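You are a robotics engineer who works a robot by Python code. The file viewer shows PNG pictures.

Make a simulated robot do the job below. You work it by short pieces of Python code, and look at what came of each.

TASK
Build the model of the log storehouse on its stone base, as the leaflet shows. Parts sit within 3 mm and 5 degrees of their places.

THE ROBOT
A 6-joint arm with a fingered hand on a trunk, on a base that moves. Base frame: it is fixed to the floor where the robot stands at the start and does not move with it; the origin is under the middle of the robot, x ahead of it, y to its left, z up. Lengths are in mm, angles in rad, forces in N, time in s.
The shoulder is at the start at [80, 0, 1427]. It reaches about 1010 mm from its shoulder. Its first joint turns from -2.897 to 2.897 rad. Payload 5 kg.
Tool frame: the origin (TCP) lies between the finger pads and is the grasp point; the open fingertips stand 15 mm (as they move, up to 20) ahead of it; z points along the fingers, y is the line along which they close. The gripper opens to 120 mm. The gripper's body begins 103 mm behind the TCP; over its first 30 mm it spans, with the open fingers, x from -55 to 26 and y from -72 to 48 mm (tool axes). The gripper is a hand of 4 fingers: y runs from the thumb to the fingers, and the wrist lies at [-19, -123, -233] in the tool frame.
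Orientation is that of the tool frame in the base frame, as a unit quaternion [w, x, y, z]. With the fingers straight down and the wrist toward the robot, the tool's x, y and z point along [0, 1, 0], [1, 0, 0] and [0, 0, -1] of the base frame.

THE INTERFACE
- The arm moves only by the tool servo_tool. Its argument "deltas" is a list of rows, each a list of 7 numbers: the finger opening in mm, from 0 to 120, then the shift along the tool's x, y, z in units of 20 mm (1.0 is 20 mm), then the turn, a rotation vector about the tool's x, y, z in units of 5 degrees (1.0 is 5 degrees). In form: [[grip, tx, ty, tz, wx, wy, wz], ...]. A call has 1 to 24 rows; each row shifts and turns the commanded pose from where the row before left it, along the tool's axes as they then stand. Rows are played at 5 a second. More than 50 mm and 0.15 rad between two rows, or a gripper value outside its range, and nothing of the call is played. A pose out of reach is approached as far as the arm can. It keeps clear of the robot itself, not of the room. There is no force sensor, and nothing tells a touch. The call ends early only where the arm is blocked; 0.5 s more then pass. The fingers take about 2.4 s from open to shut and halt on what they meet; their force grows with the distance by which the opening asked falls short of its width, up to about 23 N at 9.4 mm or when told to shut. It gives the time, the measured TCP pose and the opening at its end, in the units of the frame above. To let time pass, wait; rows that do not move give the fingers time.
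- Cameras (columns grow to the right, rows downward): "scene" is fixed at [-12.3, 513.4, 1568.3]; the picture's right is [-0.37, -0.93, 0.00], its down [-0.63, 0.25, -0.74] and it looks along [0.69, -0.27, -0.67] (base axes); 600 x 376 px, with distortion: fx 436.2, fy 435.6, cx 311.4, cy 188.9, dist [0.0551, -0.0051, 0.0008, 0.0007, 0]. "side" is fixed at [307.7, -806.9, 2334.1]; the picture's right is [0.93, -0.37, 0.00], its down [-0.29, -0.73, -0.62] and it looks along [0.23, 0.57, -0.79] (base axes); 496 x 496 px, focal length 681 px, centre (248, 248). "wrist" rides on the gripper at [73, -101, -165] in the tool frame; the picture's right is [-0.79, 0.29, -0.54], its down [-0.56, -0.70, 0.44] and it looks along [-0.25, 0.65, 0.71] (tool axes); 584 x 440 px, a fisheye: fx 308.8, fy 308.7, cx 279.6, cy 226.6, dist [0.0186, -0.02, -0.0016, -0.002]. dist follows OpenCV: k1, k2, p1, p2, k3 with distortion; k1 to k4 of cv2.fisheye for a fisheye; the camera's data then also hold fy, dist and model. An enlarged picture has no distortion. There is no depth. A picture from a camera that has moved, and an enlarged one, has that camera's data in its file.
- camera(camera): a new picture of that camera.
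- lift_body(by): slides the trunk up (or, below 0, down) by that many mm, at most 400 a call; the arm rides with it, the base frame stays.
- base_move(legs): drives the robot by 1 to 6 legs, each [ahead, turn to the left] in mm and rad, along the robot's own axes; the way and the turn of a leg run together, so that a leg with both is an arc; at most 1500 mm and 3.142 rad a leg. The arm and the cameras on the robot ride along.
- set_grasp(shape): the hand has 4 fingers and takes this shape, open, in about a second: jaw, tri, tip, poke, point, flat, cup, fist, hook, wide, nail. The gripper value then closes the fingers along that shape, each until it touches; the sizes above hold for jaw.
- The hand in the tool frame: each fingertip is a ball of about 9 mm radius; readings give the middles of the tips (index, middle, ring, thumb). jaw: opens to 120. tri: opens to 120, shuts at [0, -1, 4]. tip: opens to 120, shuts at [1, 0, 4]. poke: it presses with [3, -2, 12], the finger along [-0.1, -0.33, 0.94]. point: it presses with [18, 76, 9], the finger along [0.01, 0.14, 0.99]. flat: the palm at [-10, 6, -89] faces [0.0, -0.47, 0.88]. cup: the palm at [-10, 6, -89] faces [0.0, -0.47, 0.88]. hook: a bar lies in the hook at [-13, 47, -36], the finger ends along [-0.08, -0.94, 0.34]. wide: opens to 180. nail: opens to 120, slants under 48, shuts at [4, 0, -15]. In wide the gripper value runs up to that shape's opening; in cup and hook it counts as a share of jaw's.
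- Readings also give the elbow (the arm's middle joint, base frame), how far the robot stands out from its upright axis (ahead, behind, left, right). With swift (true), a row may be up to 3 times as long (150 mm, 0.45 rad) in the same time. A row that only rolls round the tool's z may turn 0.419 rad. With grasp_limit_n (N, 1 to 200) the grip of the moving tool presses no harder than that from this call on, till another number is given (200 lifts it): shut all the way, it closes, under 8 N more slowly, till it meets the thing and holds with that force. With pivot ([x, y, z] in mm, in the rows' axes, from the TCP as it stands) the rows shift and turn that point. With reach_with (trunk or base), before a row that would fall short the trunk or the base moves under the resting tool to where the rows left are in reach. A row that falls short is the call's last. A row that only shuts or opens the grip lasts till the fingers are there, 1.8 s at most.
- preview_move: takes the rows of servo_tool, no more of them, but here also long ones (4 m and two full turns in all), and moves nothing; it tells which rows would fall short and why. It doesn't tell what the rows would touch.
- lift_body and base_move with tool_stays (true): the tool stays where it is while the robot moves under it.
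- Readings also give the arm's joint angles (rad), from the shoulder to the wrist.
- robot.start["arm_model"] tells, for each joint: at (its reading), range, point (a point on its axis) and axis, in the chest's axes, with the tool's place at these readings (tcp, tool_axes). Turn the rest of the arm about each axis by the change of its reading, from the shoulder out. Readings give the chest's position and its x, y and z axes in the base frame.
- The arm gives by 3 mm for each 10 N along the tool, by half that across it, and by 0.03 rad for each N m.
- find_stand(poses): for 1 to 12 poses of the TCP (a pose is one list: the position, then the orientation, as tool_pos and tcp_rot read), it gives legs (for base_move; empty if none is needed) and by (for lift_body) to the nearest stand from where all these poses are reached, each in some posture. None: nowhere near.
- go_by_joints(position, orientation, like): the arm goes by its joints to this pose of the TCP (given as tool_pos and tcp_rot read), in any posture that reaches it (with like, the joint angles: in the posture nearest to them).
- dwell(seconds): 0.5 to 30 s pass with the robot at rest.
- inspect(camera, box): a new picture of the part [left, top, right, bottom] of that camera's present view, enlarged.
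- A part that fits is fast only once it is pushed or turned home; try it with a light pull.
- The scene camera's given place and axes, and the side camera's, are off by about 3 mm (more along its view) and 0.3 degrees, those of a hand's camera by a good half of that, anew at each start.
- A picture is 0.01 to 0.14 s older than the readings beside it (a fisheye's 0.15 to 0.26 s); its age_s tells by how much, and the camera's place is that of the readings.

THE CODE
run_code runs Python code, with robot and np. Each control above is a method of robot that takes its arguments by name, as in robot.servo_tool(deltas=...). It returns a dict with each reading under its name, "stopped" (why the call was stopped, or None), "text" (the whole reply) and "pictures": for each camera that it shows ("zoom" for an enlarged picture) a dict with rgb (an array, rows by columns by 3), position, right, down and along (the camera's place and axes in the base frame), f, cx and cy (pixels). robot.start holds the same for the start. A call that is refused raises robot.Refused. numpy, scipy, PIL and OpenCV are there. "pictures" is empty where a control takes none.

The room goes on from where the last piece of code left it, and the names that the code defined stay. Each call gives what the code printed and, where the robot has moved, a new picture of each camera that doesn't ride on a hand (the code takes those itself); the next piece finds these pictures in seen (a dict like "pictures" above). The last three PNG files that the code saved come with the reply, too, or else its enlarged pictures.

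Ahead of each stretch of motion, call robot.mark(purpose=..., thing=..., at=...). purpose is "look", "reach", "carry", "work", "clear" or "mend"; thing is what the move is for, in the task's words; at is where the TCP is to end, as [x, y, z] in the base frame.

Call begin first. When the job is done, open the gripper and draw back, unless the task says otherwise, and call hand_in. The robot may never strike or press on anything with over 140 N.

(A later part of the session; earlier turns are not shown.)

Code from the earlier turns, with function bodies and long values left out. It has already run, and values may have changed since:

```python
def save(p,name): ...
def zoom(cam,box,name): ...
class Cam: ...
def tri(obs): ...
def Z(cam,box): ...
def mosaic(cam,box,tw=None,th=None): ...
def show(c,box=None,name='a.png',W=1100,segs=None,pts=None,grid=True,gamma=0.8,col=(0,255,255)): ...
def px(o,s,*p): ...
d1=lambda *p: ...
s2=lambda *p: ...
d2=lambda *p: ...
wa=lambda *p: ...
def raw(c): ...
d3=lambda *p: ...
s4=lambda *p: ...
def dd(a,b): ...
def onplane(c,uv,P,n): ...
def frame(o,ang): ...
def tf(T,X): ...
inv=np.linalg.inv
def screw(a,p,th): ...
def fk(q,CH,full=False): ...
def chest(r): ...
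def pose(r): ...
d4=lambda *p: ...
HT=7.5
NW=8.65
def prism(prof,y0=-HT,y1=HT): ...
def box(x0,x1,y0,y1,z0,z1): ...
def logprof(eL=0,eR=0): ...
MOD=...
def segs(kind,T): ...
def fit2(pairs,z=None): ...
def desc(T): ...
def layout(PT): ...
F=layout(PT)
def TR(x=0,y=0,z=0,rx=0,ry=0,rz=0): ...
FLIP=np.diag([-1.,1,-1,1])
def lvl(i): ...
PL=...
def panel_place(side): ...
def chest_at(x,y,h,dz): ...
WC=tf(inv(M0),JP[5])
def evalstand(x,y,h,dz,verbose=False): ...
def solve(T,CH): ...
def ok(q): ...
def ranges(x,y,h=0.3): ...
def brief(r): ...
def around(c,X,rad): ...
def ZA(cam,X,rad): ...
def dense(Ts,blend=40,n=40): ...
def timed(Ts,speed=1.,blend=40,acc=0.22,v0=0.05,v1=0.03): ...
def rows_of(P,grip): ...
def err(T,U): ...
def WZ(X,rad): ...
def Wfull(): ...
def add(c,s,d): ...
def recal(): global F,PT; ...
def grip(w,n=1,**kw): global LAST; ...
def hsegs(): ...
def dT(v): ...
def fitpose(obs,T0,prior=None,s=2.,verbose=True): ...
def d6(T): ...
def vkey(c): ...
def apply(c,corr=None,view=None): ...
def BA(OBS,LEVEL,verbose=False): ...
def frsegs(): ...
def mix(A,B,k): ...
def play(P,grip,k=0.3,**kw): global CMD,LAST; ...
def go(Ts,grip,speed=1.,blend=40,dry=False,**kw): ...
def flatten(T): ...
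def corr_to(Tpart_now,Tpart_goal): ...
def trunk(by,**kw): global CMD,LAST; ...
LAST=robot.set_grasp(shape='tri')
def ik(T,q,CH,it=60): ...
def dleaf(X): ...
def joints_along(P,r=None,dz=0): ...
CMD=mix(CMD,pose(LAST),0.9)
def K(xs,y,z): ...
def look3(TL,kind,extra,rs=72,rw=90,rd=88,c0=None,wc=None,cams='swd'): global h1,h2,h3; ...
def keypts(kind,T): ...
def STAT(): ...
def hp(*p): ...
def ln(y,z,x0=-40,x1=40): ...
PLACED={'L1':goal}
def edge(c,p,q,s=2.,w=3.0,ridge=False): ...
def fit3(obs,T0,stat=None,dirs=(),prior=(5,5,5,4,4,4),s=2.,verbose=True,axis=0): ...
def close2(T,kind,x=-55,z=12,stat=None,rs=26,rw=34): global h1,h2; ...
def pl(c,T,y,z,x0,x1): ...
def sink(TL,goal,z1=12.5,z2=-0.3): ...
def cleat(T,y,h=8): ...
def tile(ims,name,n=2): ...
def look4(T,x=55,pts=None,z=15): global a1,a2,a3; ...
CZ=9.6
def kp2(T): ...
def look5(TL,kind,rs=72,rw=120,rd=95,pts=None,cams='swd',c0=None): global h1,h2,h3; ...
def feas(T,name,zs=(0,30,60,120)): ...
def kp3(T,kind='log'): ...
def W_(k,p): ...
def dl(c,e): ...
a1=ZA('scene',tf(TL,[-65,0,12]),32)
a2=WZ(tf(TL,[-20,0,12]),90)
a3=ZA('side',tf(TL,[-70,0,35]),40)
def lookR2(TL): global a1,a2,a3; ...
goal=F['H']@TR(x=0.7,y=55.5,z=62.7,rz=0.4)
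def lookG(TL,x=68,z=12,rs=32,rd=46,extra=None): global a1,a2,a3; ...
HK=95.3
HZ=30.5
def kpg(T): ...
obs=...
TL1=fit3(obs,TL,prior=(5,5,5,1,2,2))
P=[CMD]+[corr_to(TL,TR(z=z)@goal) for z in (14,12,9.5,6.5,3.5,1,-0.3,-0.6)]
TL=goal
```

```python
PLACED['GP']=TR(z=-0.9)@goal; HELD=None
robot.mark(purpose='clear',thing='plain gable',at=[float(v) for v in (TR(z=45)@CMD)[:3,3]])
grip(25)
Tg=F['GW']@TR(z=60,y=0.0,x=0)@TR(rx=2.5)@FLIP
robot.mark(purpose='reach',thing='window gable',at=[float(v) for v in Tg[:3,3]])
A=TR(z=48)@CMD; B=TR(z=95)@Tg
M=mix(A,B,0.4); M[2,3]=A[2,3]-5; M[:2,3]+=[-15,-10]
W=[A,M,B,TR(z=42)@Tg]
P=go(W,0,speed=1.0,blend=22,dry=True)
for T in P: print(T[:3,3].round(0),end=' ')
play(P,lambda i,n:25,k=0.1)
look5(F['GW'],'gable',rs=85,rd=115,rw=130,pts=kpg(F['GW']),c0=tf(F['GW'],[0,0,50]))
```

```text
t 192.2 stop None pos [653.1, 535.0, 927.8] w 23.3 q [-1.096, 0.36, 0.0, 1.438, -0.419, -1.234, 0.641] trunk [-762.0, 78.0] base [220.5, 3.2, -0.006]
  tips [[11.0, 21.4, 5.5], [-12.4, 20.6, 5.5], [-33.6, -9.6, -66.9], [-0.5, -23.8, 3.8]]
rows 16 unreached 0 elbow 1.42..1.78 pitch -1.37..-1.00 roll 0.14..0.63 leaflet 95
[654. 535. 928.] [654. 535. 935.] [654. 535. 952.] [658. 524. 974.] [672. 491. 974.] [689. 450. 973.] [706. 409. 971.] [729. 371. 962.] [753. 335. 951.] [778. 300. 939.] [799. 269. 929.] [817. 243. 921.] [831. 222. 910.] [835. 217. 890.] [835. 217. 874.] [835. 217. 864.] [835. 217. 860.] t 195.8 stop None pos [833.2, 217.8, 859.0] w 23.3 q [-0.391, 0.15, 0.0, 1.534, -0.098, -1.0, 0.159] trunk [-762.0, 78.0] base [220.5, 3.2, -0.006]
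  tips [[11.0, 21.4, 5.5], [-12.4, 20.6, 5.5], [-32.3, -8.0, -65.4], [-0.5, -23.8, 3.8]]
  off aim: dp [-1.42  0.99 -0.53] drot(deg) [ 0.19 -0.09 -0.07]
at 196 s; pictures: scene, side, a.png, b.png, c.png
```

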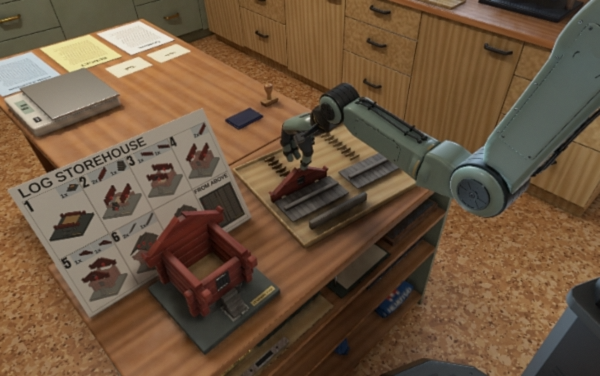

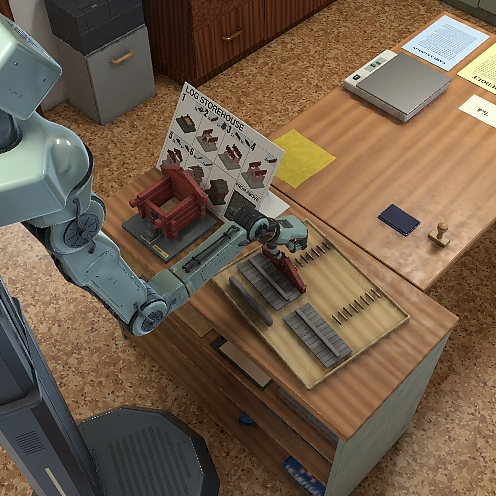

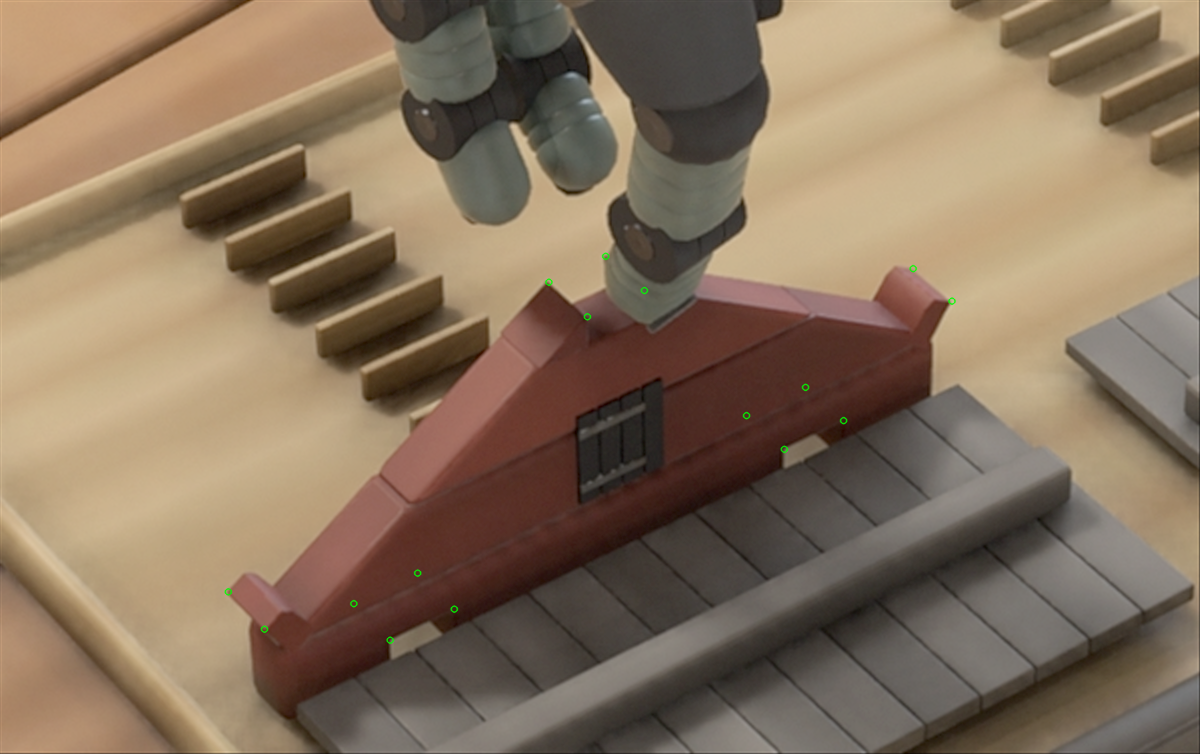

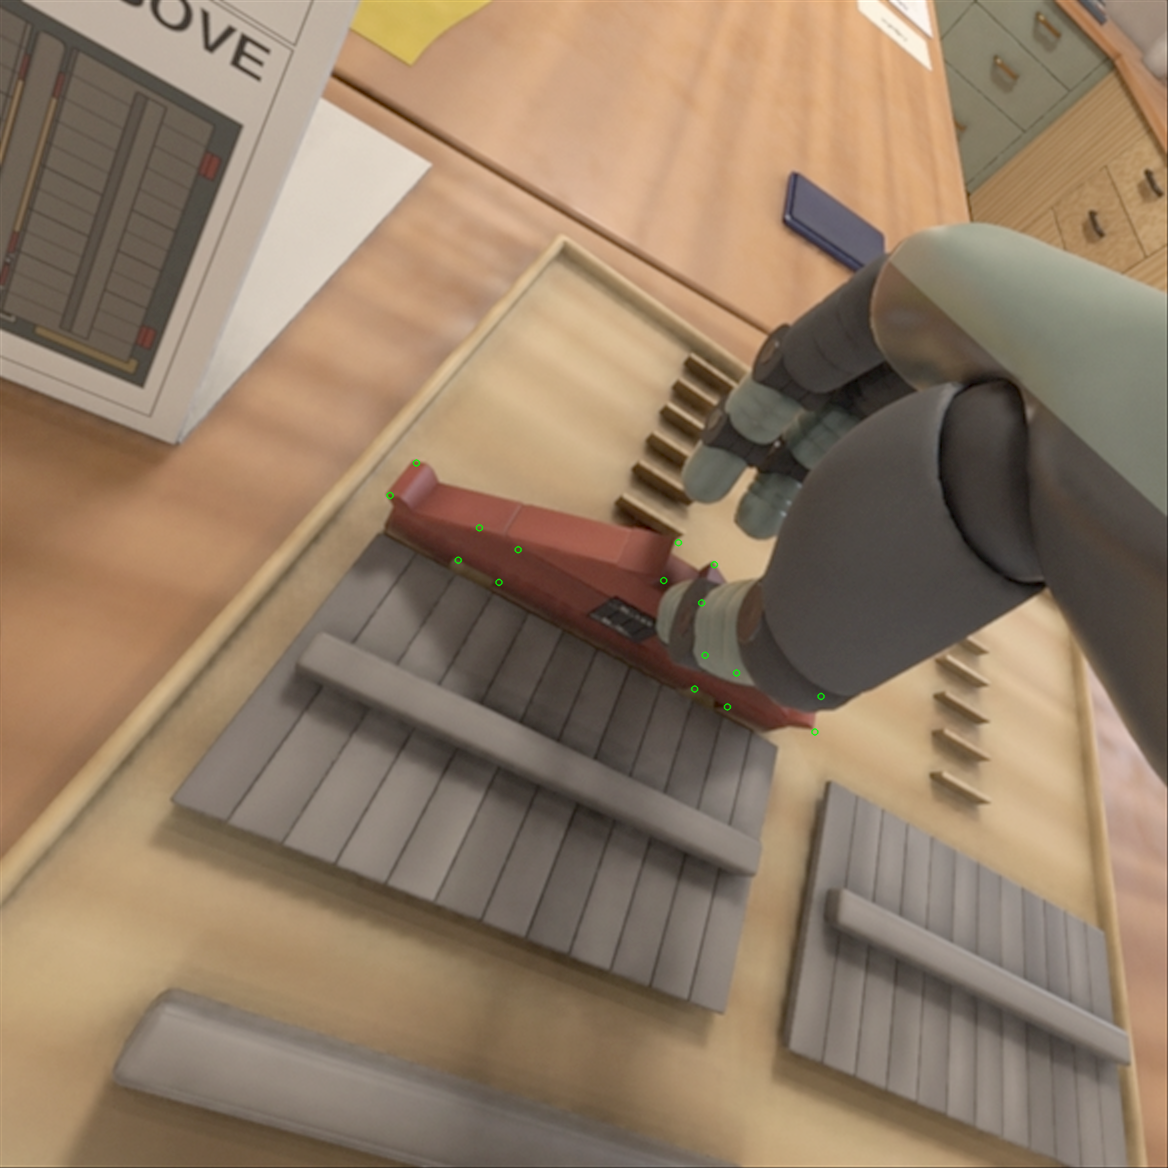

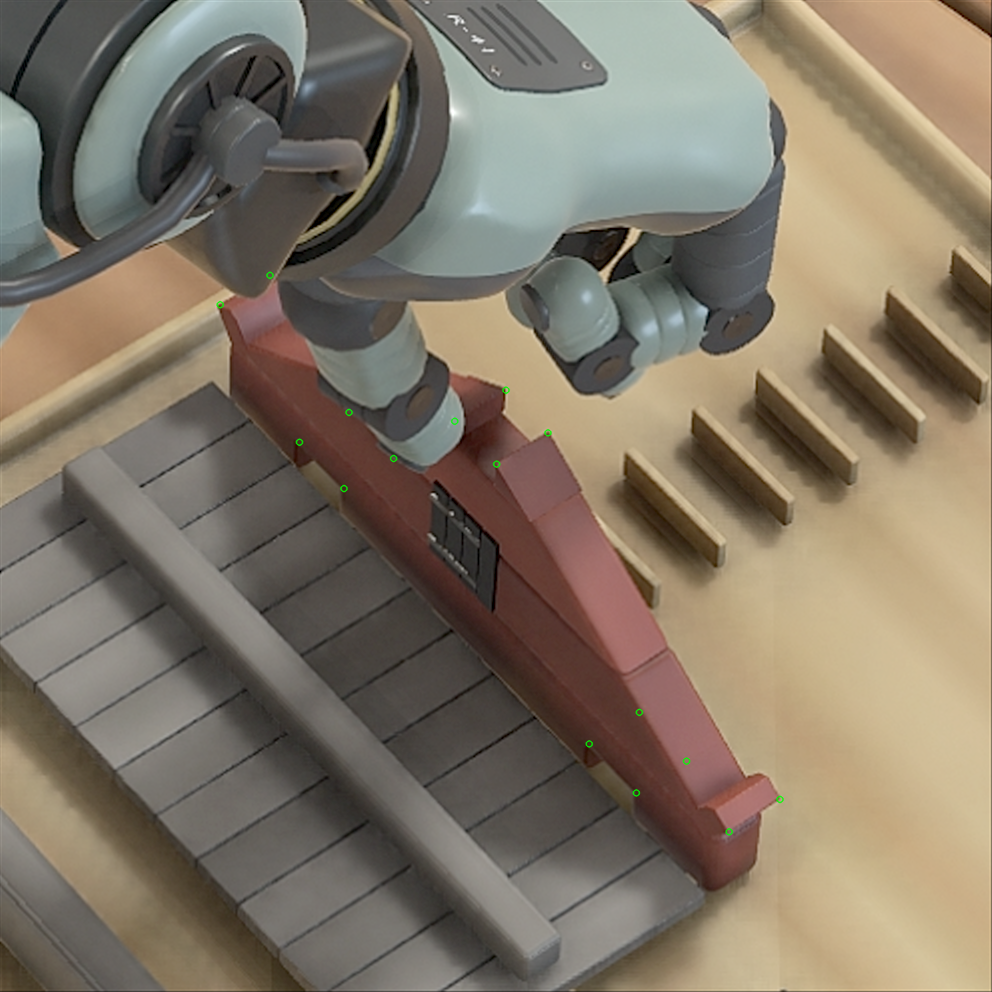

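```python
Tt=pose(LAST); tips=np.array([[11.0,21.4,5.5],[-12.4,20.6,5.5],[-0.5,-23.8,3.8]])
def circ(c,X,r):
    v=X-c.C; v/=np.linalg.norm(v); a=np.cross(v,[0,0,1]); a/=np.linalg.norm(a); b=np.cross(v,a)
    P=[X+r*(np.cos(t)*a+np.sin(t)*b) for t in np.linspace(0,2*np.pi,25)]
    return [np.array([P[i],P[i+1]]) for i in range(24)]
f1=ZA('scene',tf(Tt,[0,0,0]),28); f3=ZA('side',tf(Tt,[0,0,0]),42); f2=WZ(tf(Tt,[0,0,0]),40)
for c,n,W in ((f1,'a.png',1200),(f2,'b.png',1168),(f3,'c.png',992)):
    show(c,None,n,W,grid=False,gamma=0.6,segs=sum([circ(c,tf(Tt,t),9) for t in tips],[]))
```

```text
at 196 s; pictures: a.png, b.png, c.png
```

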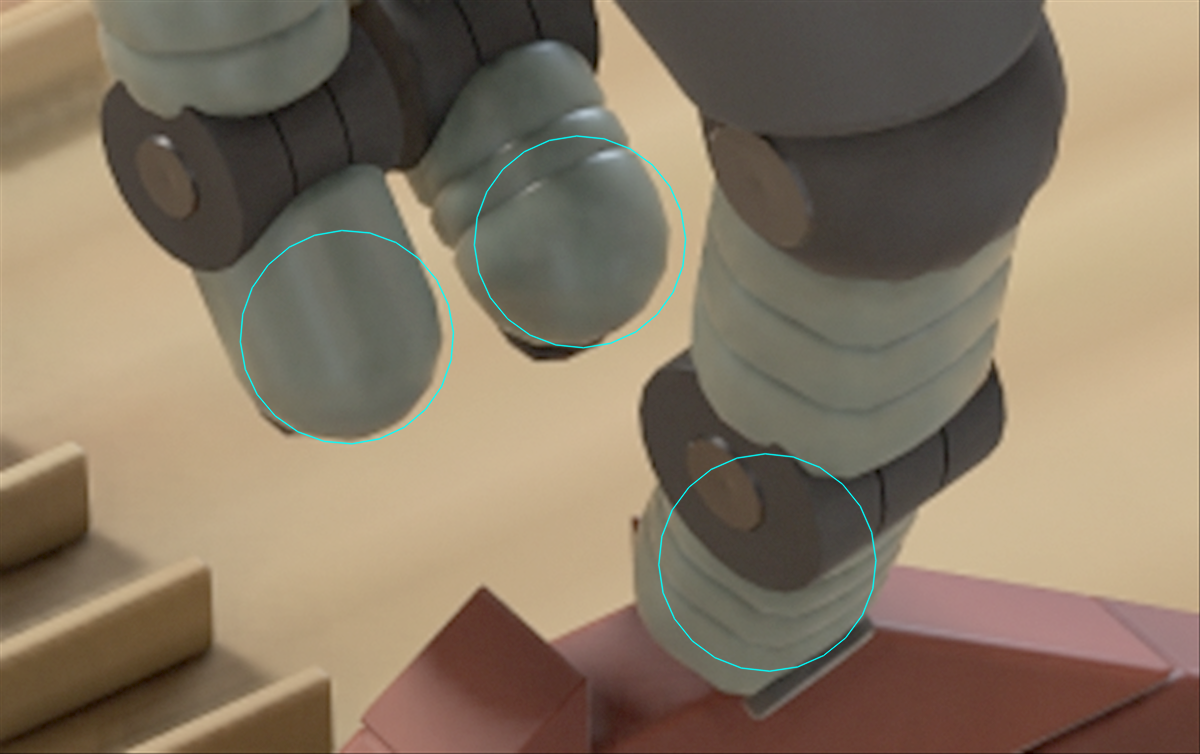

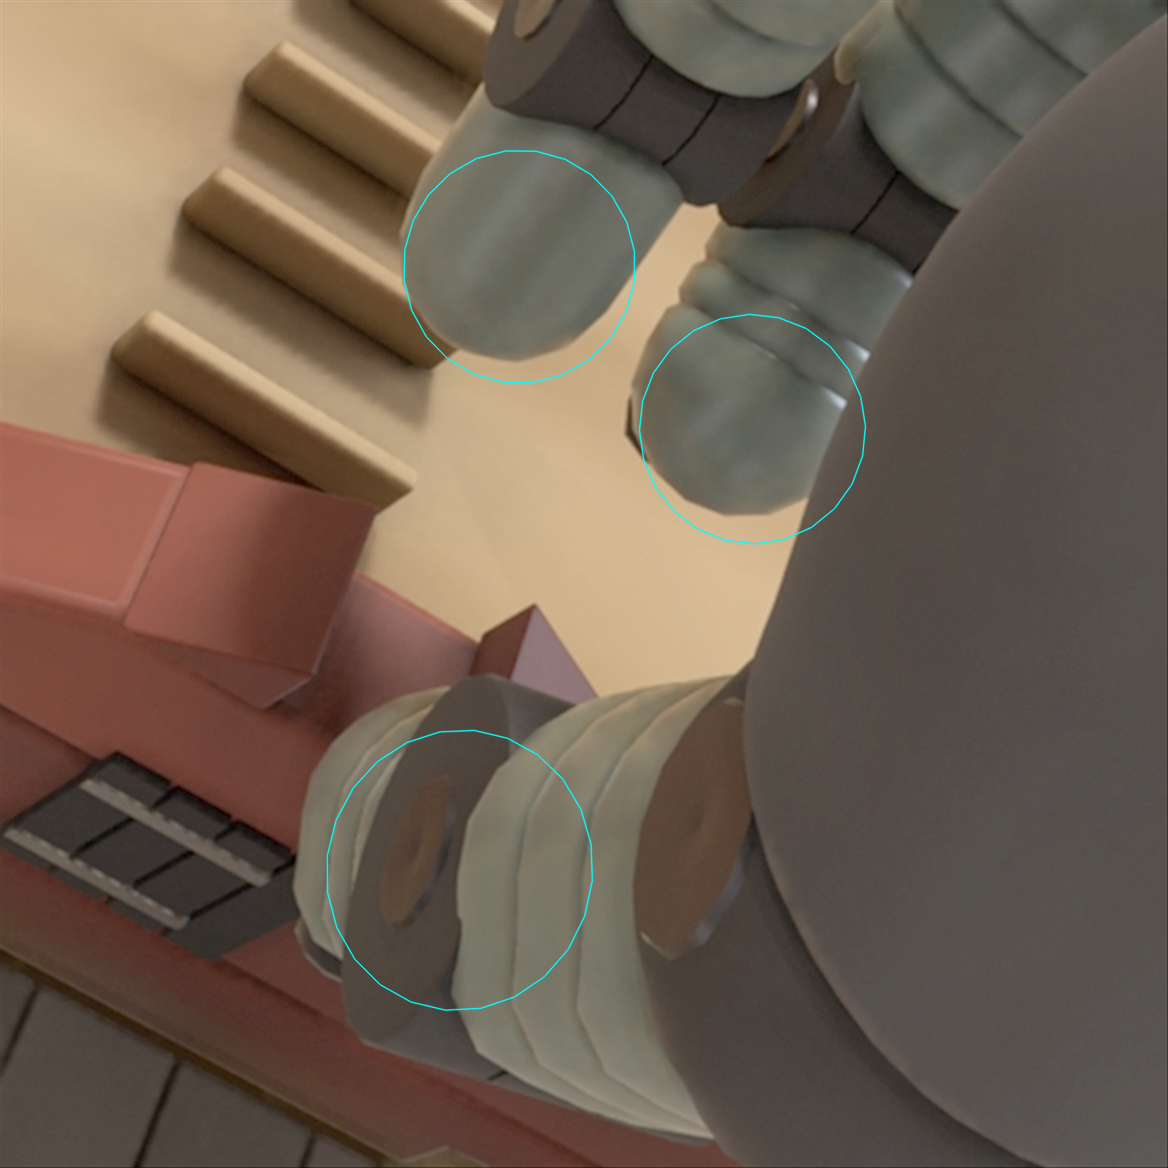

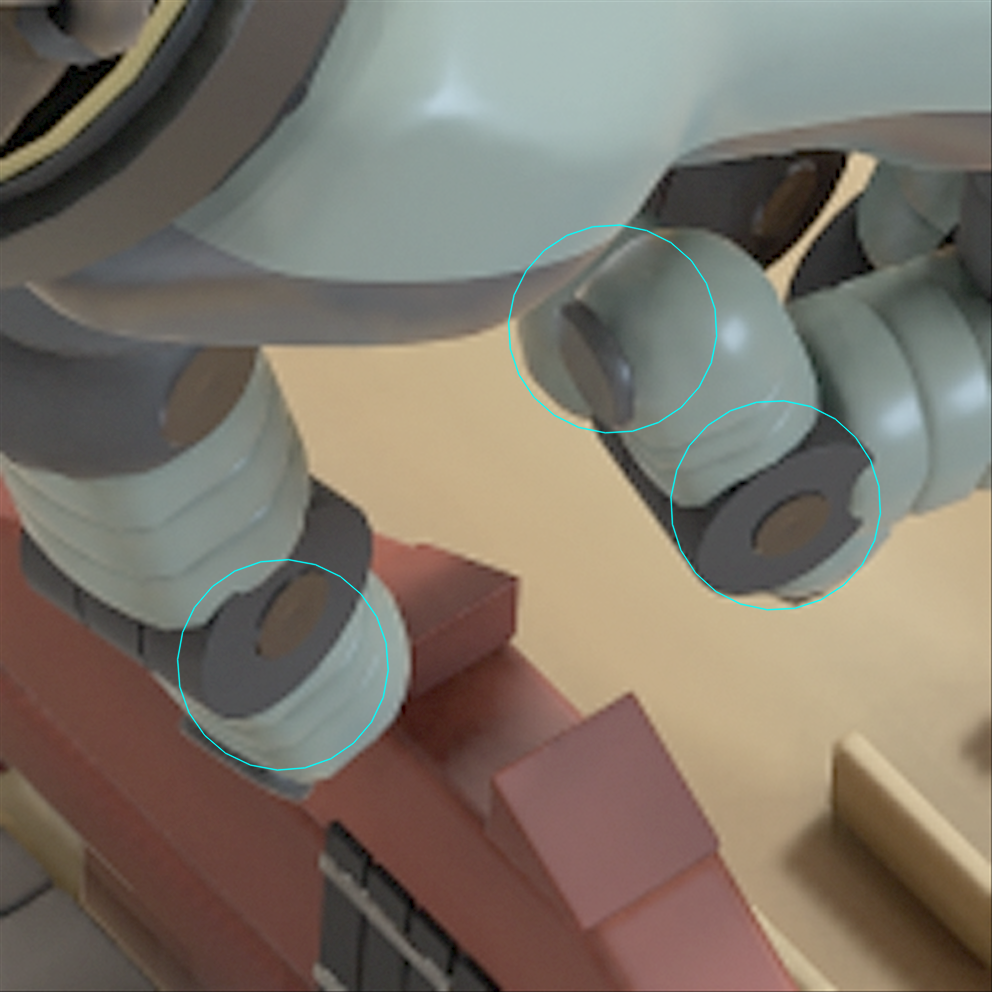

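```python
def tri2(c1,u1,c2,u2,s=2.):
    d1=c1.ray(np.array(u1)/s)[0]; d2=c2.ray(np.array(u2)/s)[0]
    A=np.c_[d1,-d2]; t=np.linalg.lstsq(A,c2.C-c1.C,rcond=None)[0]; X1=c1.C+t[0]*d1; X2=c2.C+t[1]*d2
    return (X1+X2)/2,np.linalg.norm(X1-X2)
for u1,u3 in (((757,717),(182,730)),((873,629),(303,798))):
    X,e=tri2(f1,u1,f3,u3); print(tf(inv(Tt),X),e, 'vs CMD',tf(inv(CMD),X))
print(MOD['panel'].reshape(-1,3).min(0),MOD['panel'].reshape(-1,3).max(0), np.unique(MOD['panel'].reshape(-1,3).round(1),axis=0))
g1=ZA('scene',tf(F['p1'],[-80,0,12]),30); g2_=ZA('scene',tf(F['p1'],[80,0,12]),30); g3=ZA('side',tf(F['p1'],[80,0,12]),48)
sg=segs('panel',F['p1'])
show(g1,None,'a.png',1200,grid=False,gamma=0.55); show(g2_,None,'b.png',1200,grid=False,gamma=0.55); show(g3,None,'c.png',992,grid=False,gamma=0.55)
```

```text
[  4.94 -30.44  13.49] 0.25281149058828883 vs CMD [  6.19 -31.44  13.97]
[ -8.3  -27.89  11.81] 0.6293373903945202 vs CMD [ -7.06 -28.91  12.32]
[-92.5 -43.4   4.6] [92.5 43.4 20.6] [[-92.5 -43.4   4.6]
 [-92.5 -43.4   8.6]
 [-92.5  43.4   4.6]
 [-92.5  43.4   8.6]
 [-87.5  -6.    8.6]
 [-87.5  -6.   20.6]
 [-87.5   6.    8.6]
 [-87.5   6.   20.6]
 [ 87.5  -6.    8.6]
 [ 87.5  -6.   20.6]
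 [ 87.5   6.    8.6]
 [ 87.5   6.   20.6]
 [ 92.5 -43.4   4.6]
 [ 92.5 -43.4   8.6]
 [ 92.5  43.4   4.6]
 [ 92.5  43.4   8.6]]
at 196 s; pictures: a.png, b.png, c.png
```

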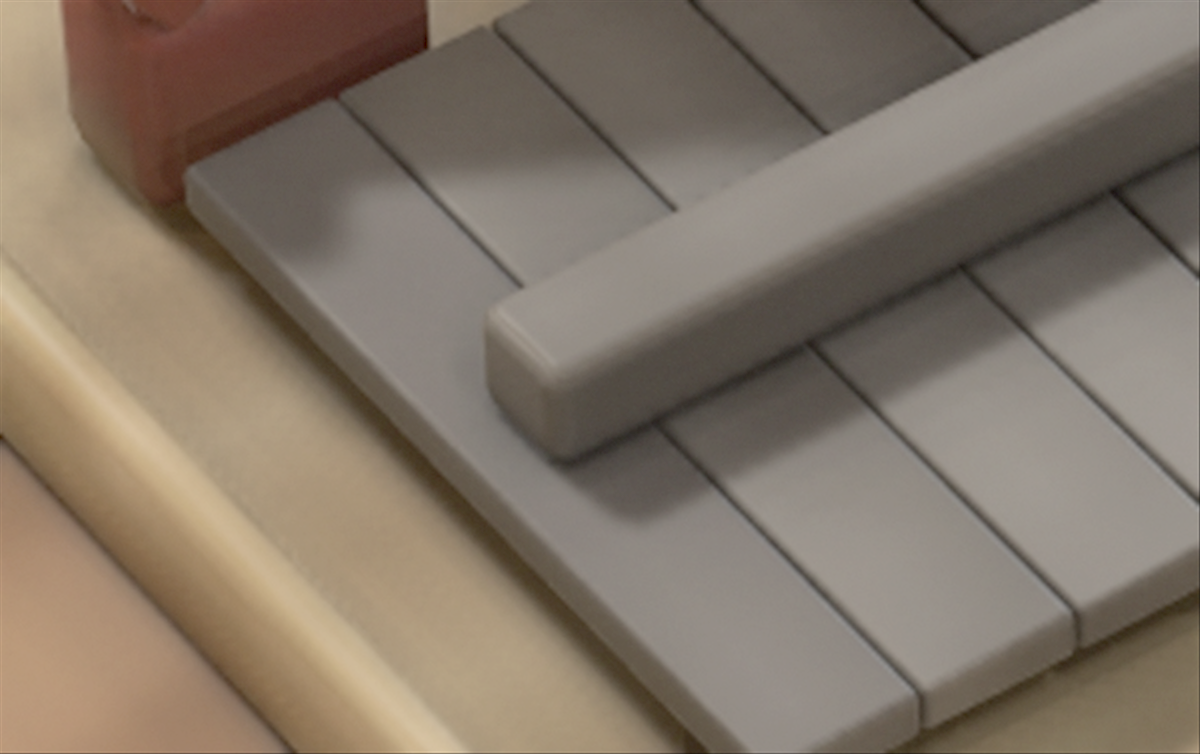

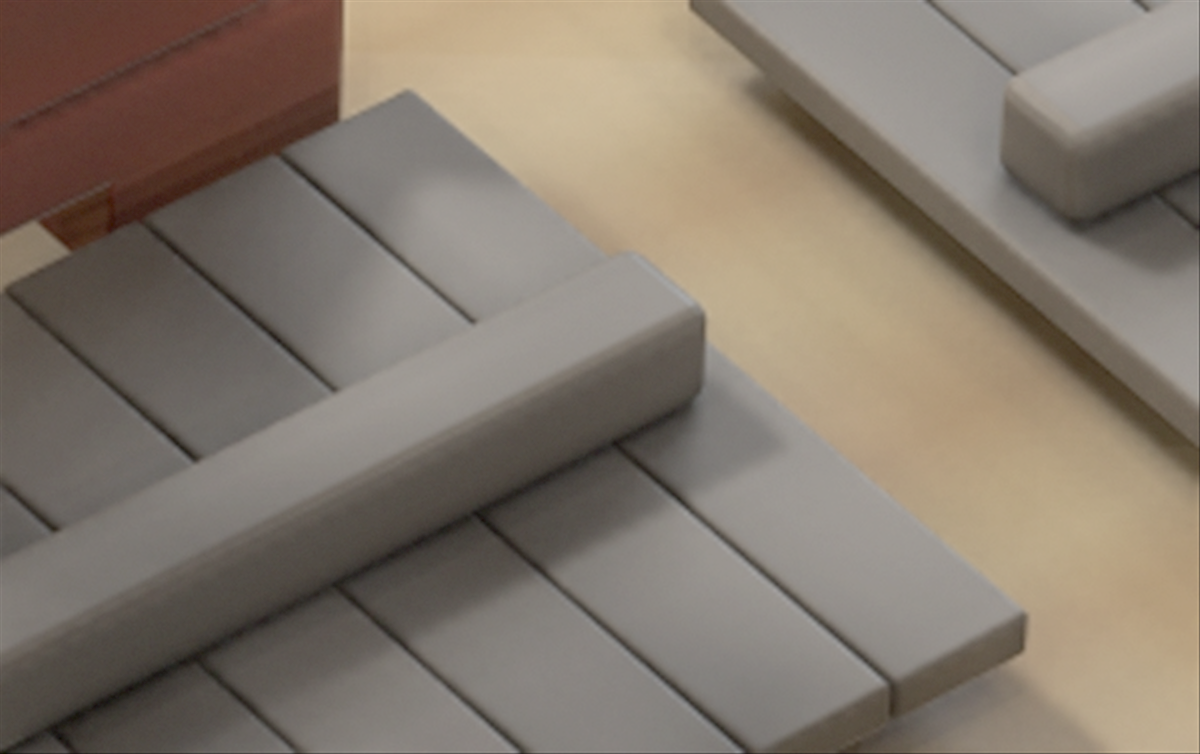

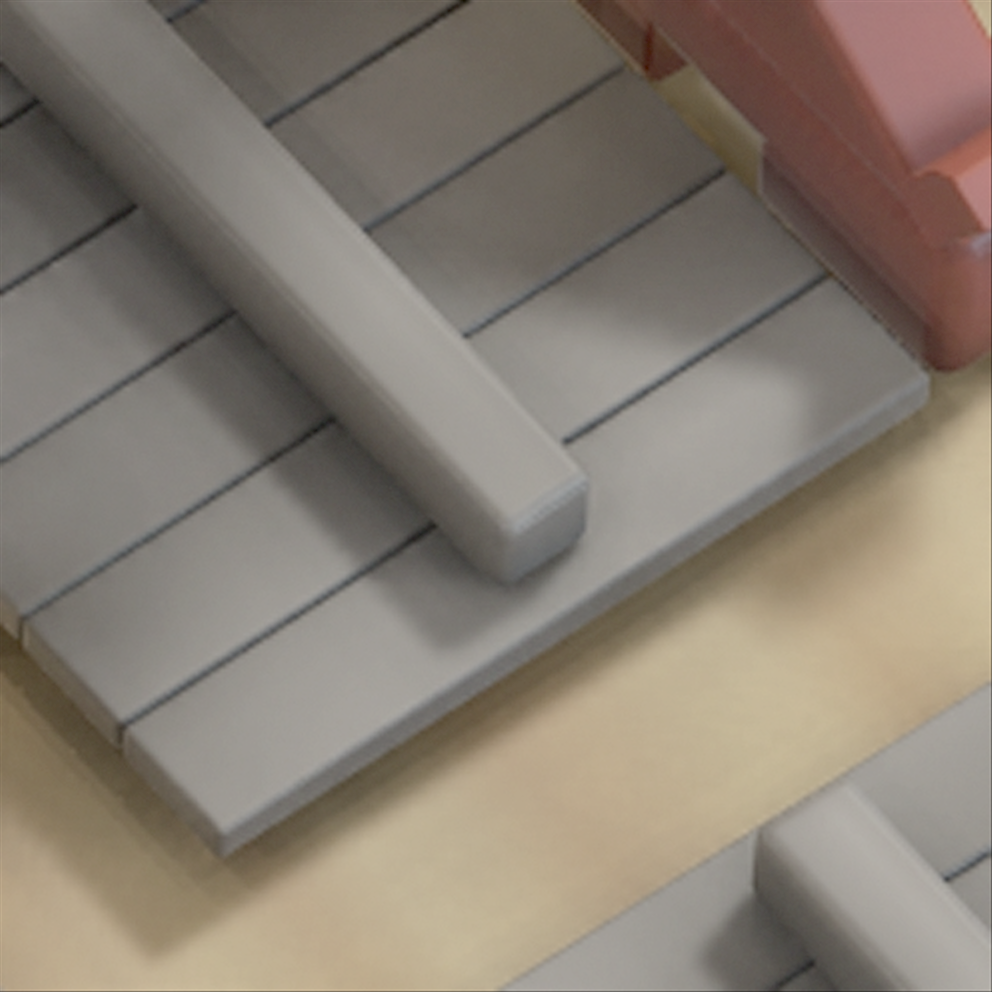

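```python
go([Tg],25,speed=0.25,k=0.1)
print(d6(inv(F['GW'])@pose(LAST)))
grip(0,grasp_limit_n=8)
look5(F['GW'],'gable',rs=85,rd=115,pts=kpg(F['GW']),cams='sd',c0=tf(F['GW'],[0,0,35]))
```

```text
rows 5 unreached 0 elbow 1.37..1.50 pitch -1.00..-0.87 roll 0.15..0.16 leaflet 149
t 197.1 stop None pos [835.4, 217.9, 818.2] w 23.3 q [-0.391, 0.161, 0.0, 1.4, -0.106, -0.878, 0.173] trunk [-762.0, 78.0] base [220.5, 3.2, -0.006]
  tips [[11.0, 21.4, 5.5], [-12.4, 20.6, 5.5], [-32.3, -8.0, -65.4], [-0.5, -23.8, 3.8]]
  off aim: dp [0.78 1.09 0.67] drot(deg) [ 0.26  0.   -0.07]
xyz [-0.86  1.02 60.67] rxyz [177.44  -0.25 179.93]
t 198.4 stop None pos [835.1, 217.7, 817.8] w 12.3 q [-0.391, 0.159, 0.0, 1.4, -0.106, -0.876, 0.175] trunk [-762.0, 78.0] base [220.5, 3.2, -0.006]
  tips [[11.8, 14.5, 4.6], [-10.8, 15.5, 6.0], [-33.6, -7.9, -71.1], [0.0, -15.2, 2.8]]
at 198 s; pictures: scene, side, a.png, c.png
```

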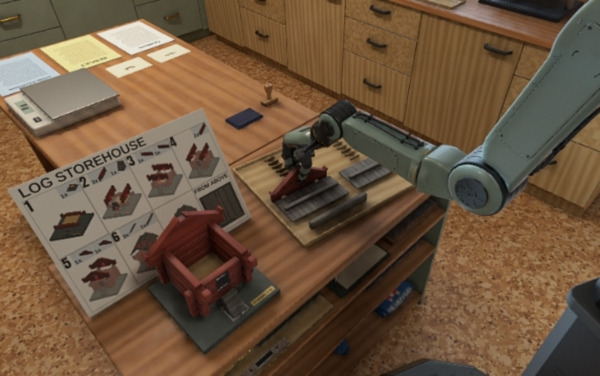

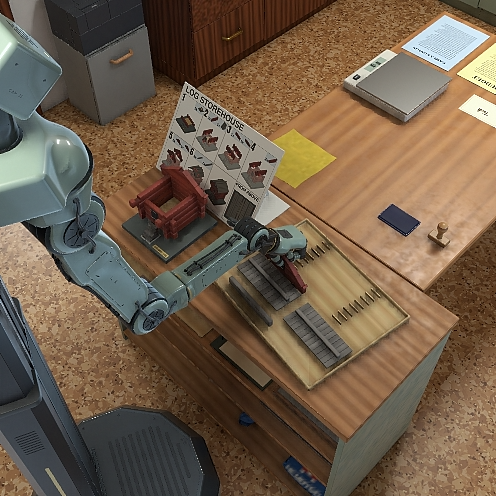

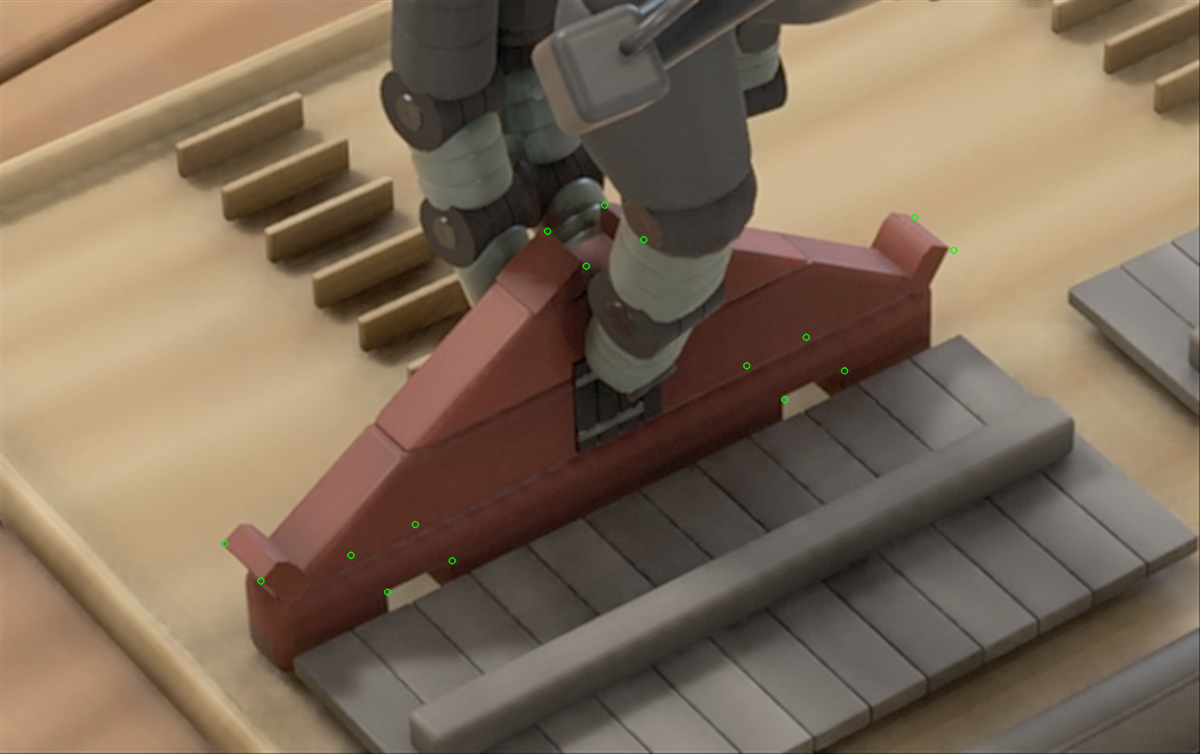

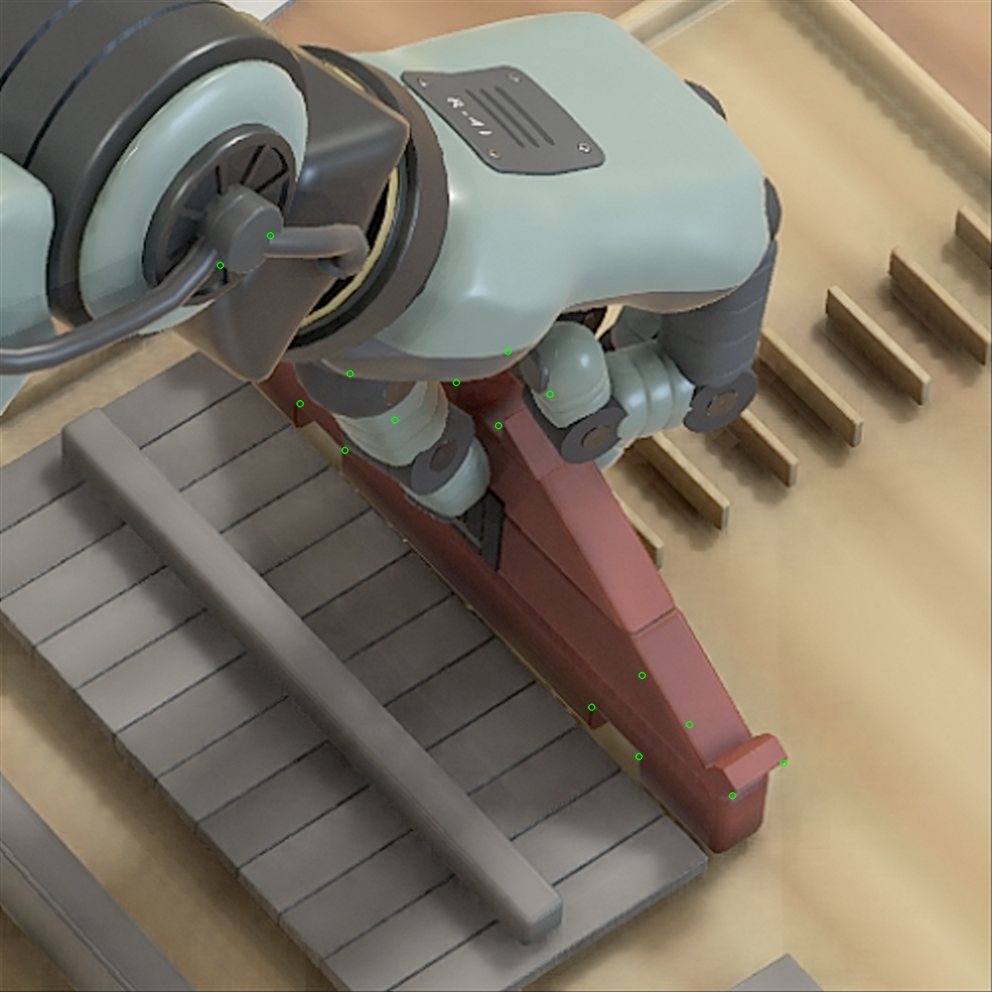

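```python
def feas2(T,name,offs=((0,0,0),(0,0,25),(0,0,55))):
    out=[]
    for dz in range(-200,80,20):
        CH=TR(z=dz)@chest(LAST); worst=9
        for o in offs:
            q=solve(TR(*o)@T,CH)
            worst=min(worst,-9 if q is None else min(2.007-abs(q[5]),q[3]-0.3,2.565-q[3],3.0-abs(q[6])))
        out.append('  -- ' if worst<0 else '%5.2f'%worst)
    print('%-10s'%name,''.join(out))
print('          ',''.join('%5d'%d for d in range(-200,80,20)))
Gp=TR(z=22.6)@TR(rx=2)@FLIP
for k in ('p1','p2'):
    feas2(F[k]@Gp,k+' pick')
    feas2(F['H']@TR(z=-6.5)@PL[k]@Gp,k+' put'); feas2(F['H']@TR(z=-6.5)@PL[k]@TR(rz=180)@Gp,k+' put180')
feas2(F['RB']@TR(z=15)@FLIP,'RB pick'); feas2(F['H']@TR(z=-6.5)@PL['RB']@TR(z=15)@FLIP,'RB put')
goal=F['H']@TR(x=0.7,y=-79.5,z=62.0,rz=0.4)
feas2(goal@TR(z=60,rx=2.5)@FLIP,'GW put')
for k,r in (('p1',0),('p2',0),('p2',180)):
    T=F['H']@TR(z=-6.5)@PL[k]@TR(rz=r)@Gp
    for dz in (0,50): print(k,r,dz,solve(T,TR(z=dz)@chest(LAST)),'wrist',tf(T,WC).round(0))
```

```text
-200 -180 -160 -140 -120 -100  -80  -60  -40  -20    0   20   40   60
p1 pick     0.46 0.52 0.57 0.61 0.66 0.70 0.75 0.80 0.85 0.91 0.96 1.03 0.96 0.87
p1 put       --   --   --   --  0.02 0.06 0.10 0.14 0.19 0.24 0.29 0.34 0.40 0.29
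p1 put180    --   --   --   --   --   --   --   --   --   --   --   --   --   -- 
p2 pick     0.45 0.50 0.56 0.61 0.67 0.72 0.78 0.84 0.89 0.95 1.00 0.96 0.88 0.78
p2 put       --   --   --   --   --   --   --   --   --   --   --   --  0.02 0.08
p2 put180   0.33 0.34 0.36 0.38 0.39 0.41 0.43 0.45 0.46 0.48 0.50 0.52 0.54 0.56
RB pick     0.29 0.33 0.37 0.41 0.46 0.50 0.55 0.60 0.66 0.71 0.77 0.84 0.90 0.97
RB put       --  0.00 0.04 0.07 0.11 0.14 0.18 0.22 0.26 0.30 0.34 0.39 0.43 0.48
GW put       --  0.01 0.06 0.11 0.16 0.20 0.25 0.30 0.35 0.40 0.45 0.50 0.55 0.60
p1 0 0 [-1.12  0.76  0.    0.86  0.09 -1.56 -0.87] wrist [ 580.  583. 1196.]
p1 0 50 [-1.12  0.8   0.    0.65  0.09 -1.38 -0.89] wrist [ 580.  583. 1196.]
p2 0 0 [-0.96  0.42  0.    1.47 -0.09 -1.94  2.08] wrist [ 603.  435. 1196.]
p2 0 50 [-0.96  0.4   0.    1.35 -0.09 -1.81  2.09] wrist [ 603.  435. 1196.]
p2 180 0 [-0.53  0.32  0.    1.2   1.26 -1.45 -1.58] wrist [ 727.  249. 1054.]
p2 180 50 [-0.53  0.35  0.    0.99  1.29 -1.4  -1.75] wrist [ 727.  249. 1054.]
at 198 s; pictures: none, as the robot has not moved
```

```python
TL=F['GW']@TR(x=-0.3,y=0.4,rz=0.4)
INH=inv(CMD)@TL; HELD=('gable',INH); print(d6(INH))
Tp=goal@inv(INH); print(d6(Tp))
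A=TR(z=160)@CMD; B=TR(z=55)@Tp
W=[A,B,TR(z=31)@Tp]
P=go(W,0,speed=0.9,blend=65,dry=True)
for T in P: print(tf(inv(F['H'])@T@INH,[0,0,-2.7]).round(0),end=' ')
robot.mark(purpose='carry',thing='window gable',at=[float(v) for v in Tp[:3,3]])
play(P,0,k=0.1)
TL=CMD@INH
look5(TL,'gable',rs=90,rd=120,rw=140,pts=kpg(TL),c0=tf(TL,[0,0,20]))
```

```text
xyz [ 0.19 -2.33 60.02] rxyz [177.49   0.01 179.59]
xyz [530.14 480.89 927.83] rxyz [177.49  -0.02 113.74]
rows 18 unreached 0 elbow 1.37..1.97 pitch -1.54..-0.87 roll 0.13..0.78 leaflet 72
[365.  93. -51.] [365.  93. -43.] [365.  93. -24.] [365.  93.   4.] [365.  93.  43.] [357.  89.  83.] [327.  75. 107.] [290.  57. 110.] [252.  39. 111.] [214.  21. 111.] [176.   4. 112.] [139. -14. 112.] [101. -32. 113.] [ 69. -47. 113.] [ 42. -60. 113.] [ 22. -70. 110.] [  7. -76. 104.] [  1. -79.  95.] [  1. -79.  90.] t 202.4 stop None pos [528.8, 482.0, 960.2] w 11.6 q [-1.306, 0.155, 0.0, 1.827, -0.515, -1.513, 0.791] trunk [-762.0, 78.0] base [220.5, 3.2, -0.006]
  tips [[10.7, 14.4, 5.0], [-10.9, 14.5, 5.5], [-32.6, -4.5, -77.3], [0.0, -15.2, 2.8]]
  off aim: dp [-1.34  1.11  1.37] drot(deg) [-0.15  0.07  0.02]
at 202 s; pictures: scene, side, a.png, b.png, c.png
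```

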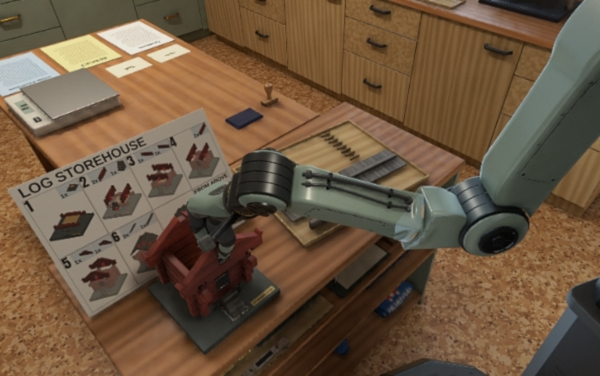

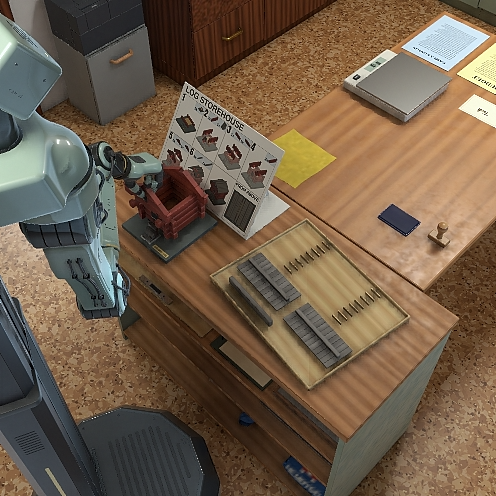

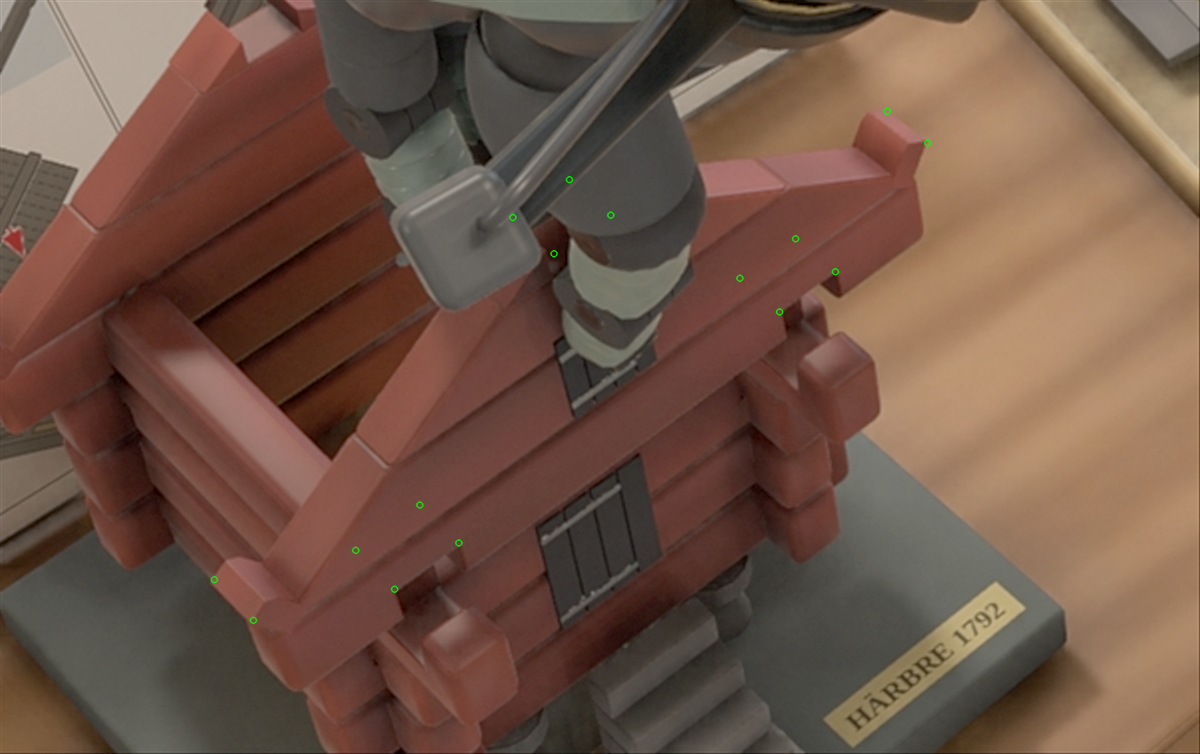

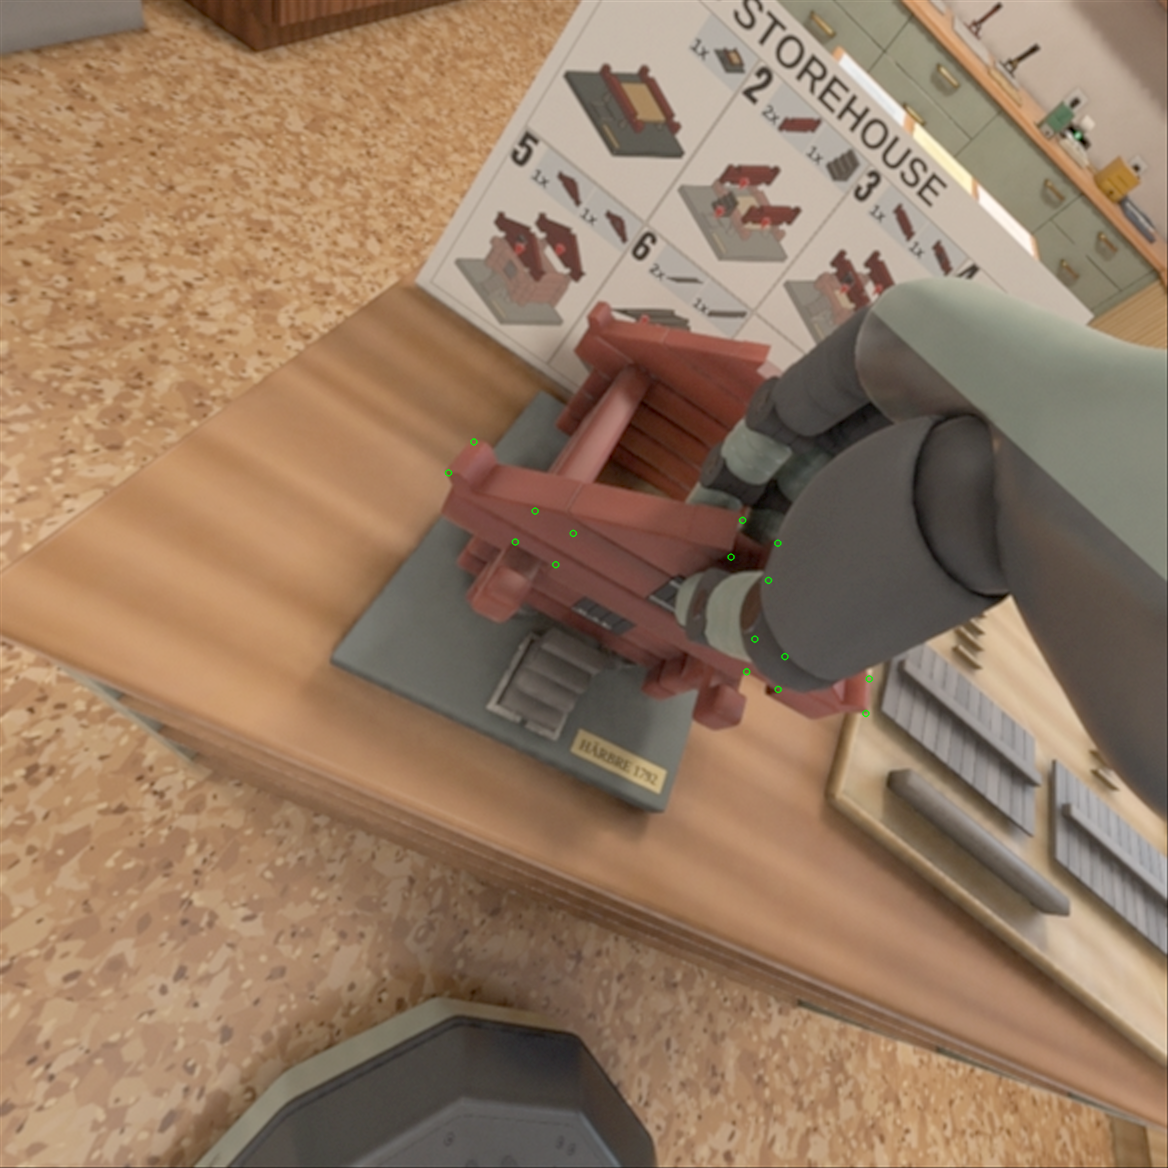

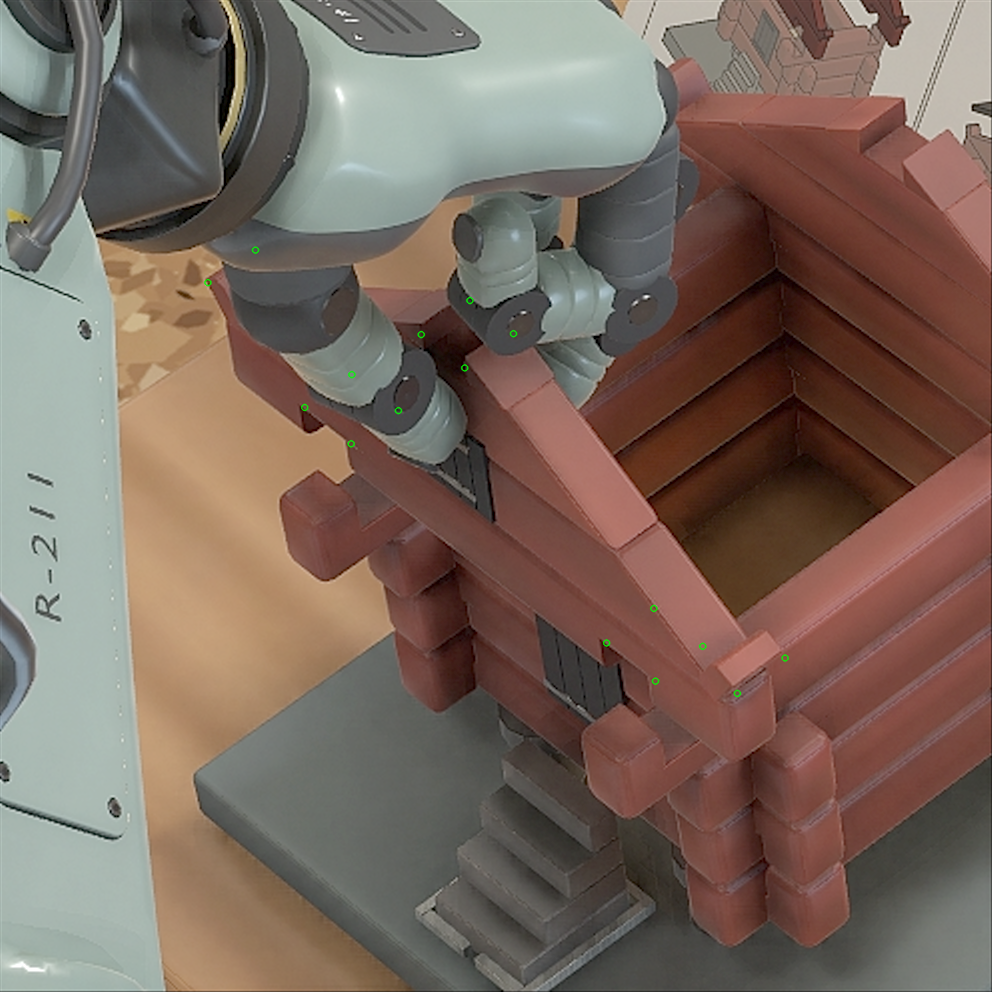

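```python
lookG(TL,z=8)
```

```text
at 202 s; pictures: a.png, b.png, c.png
```

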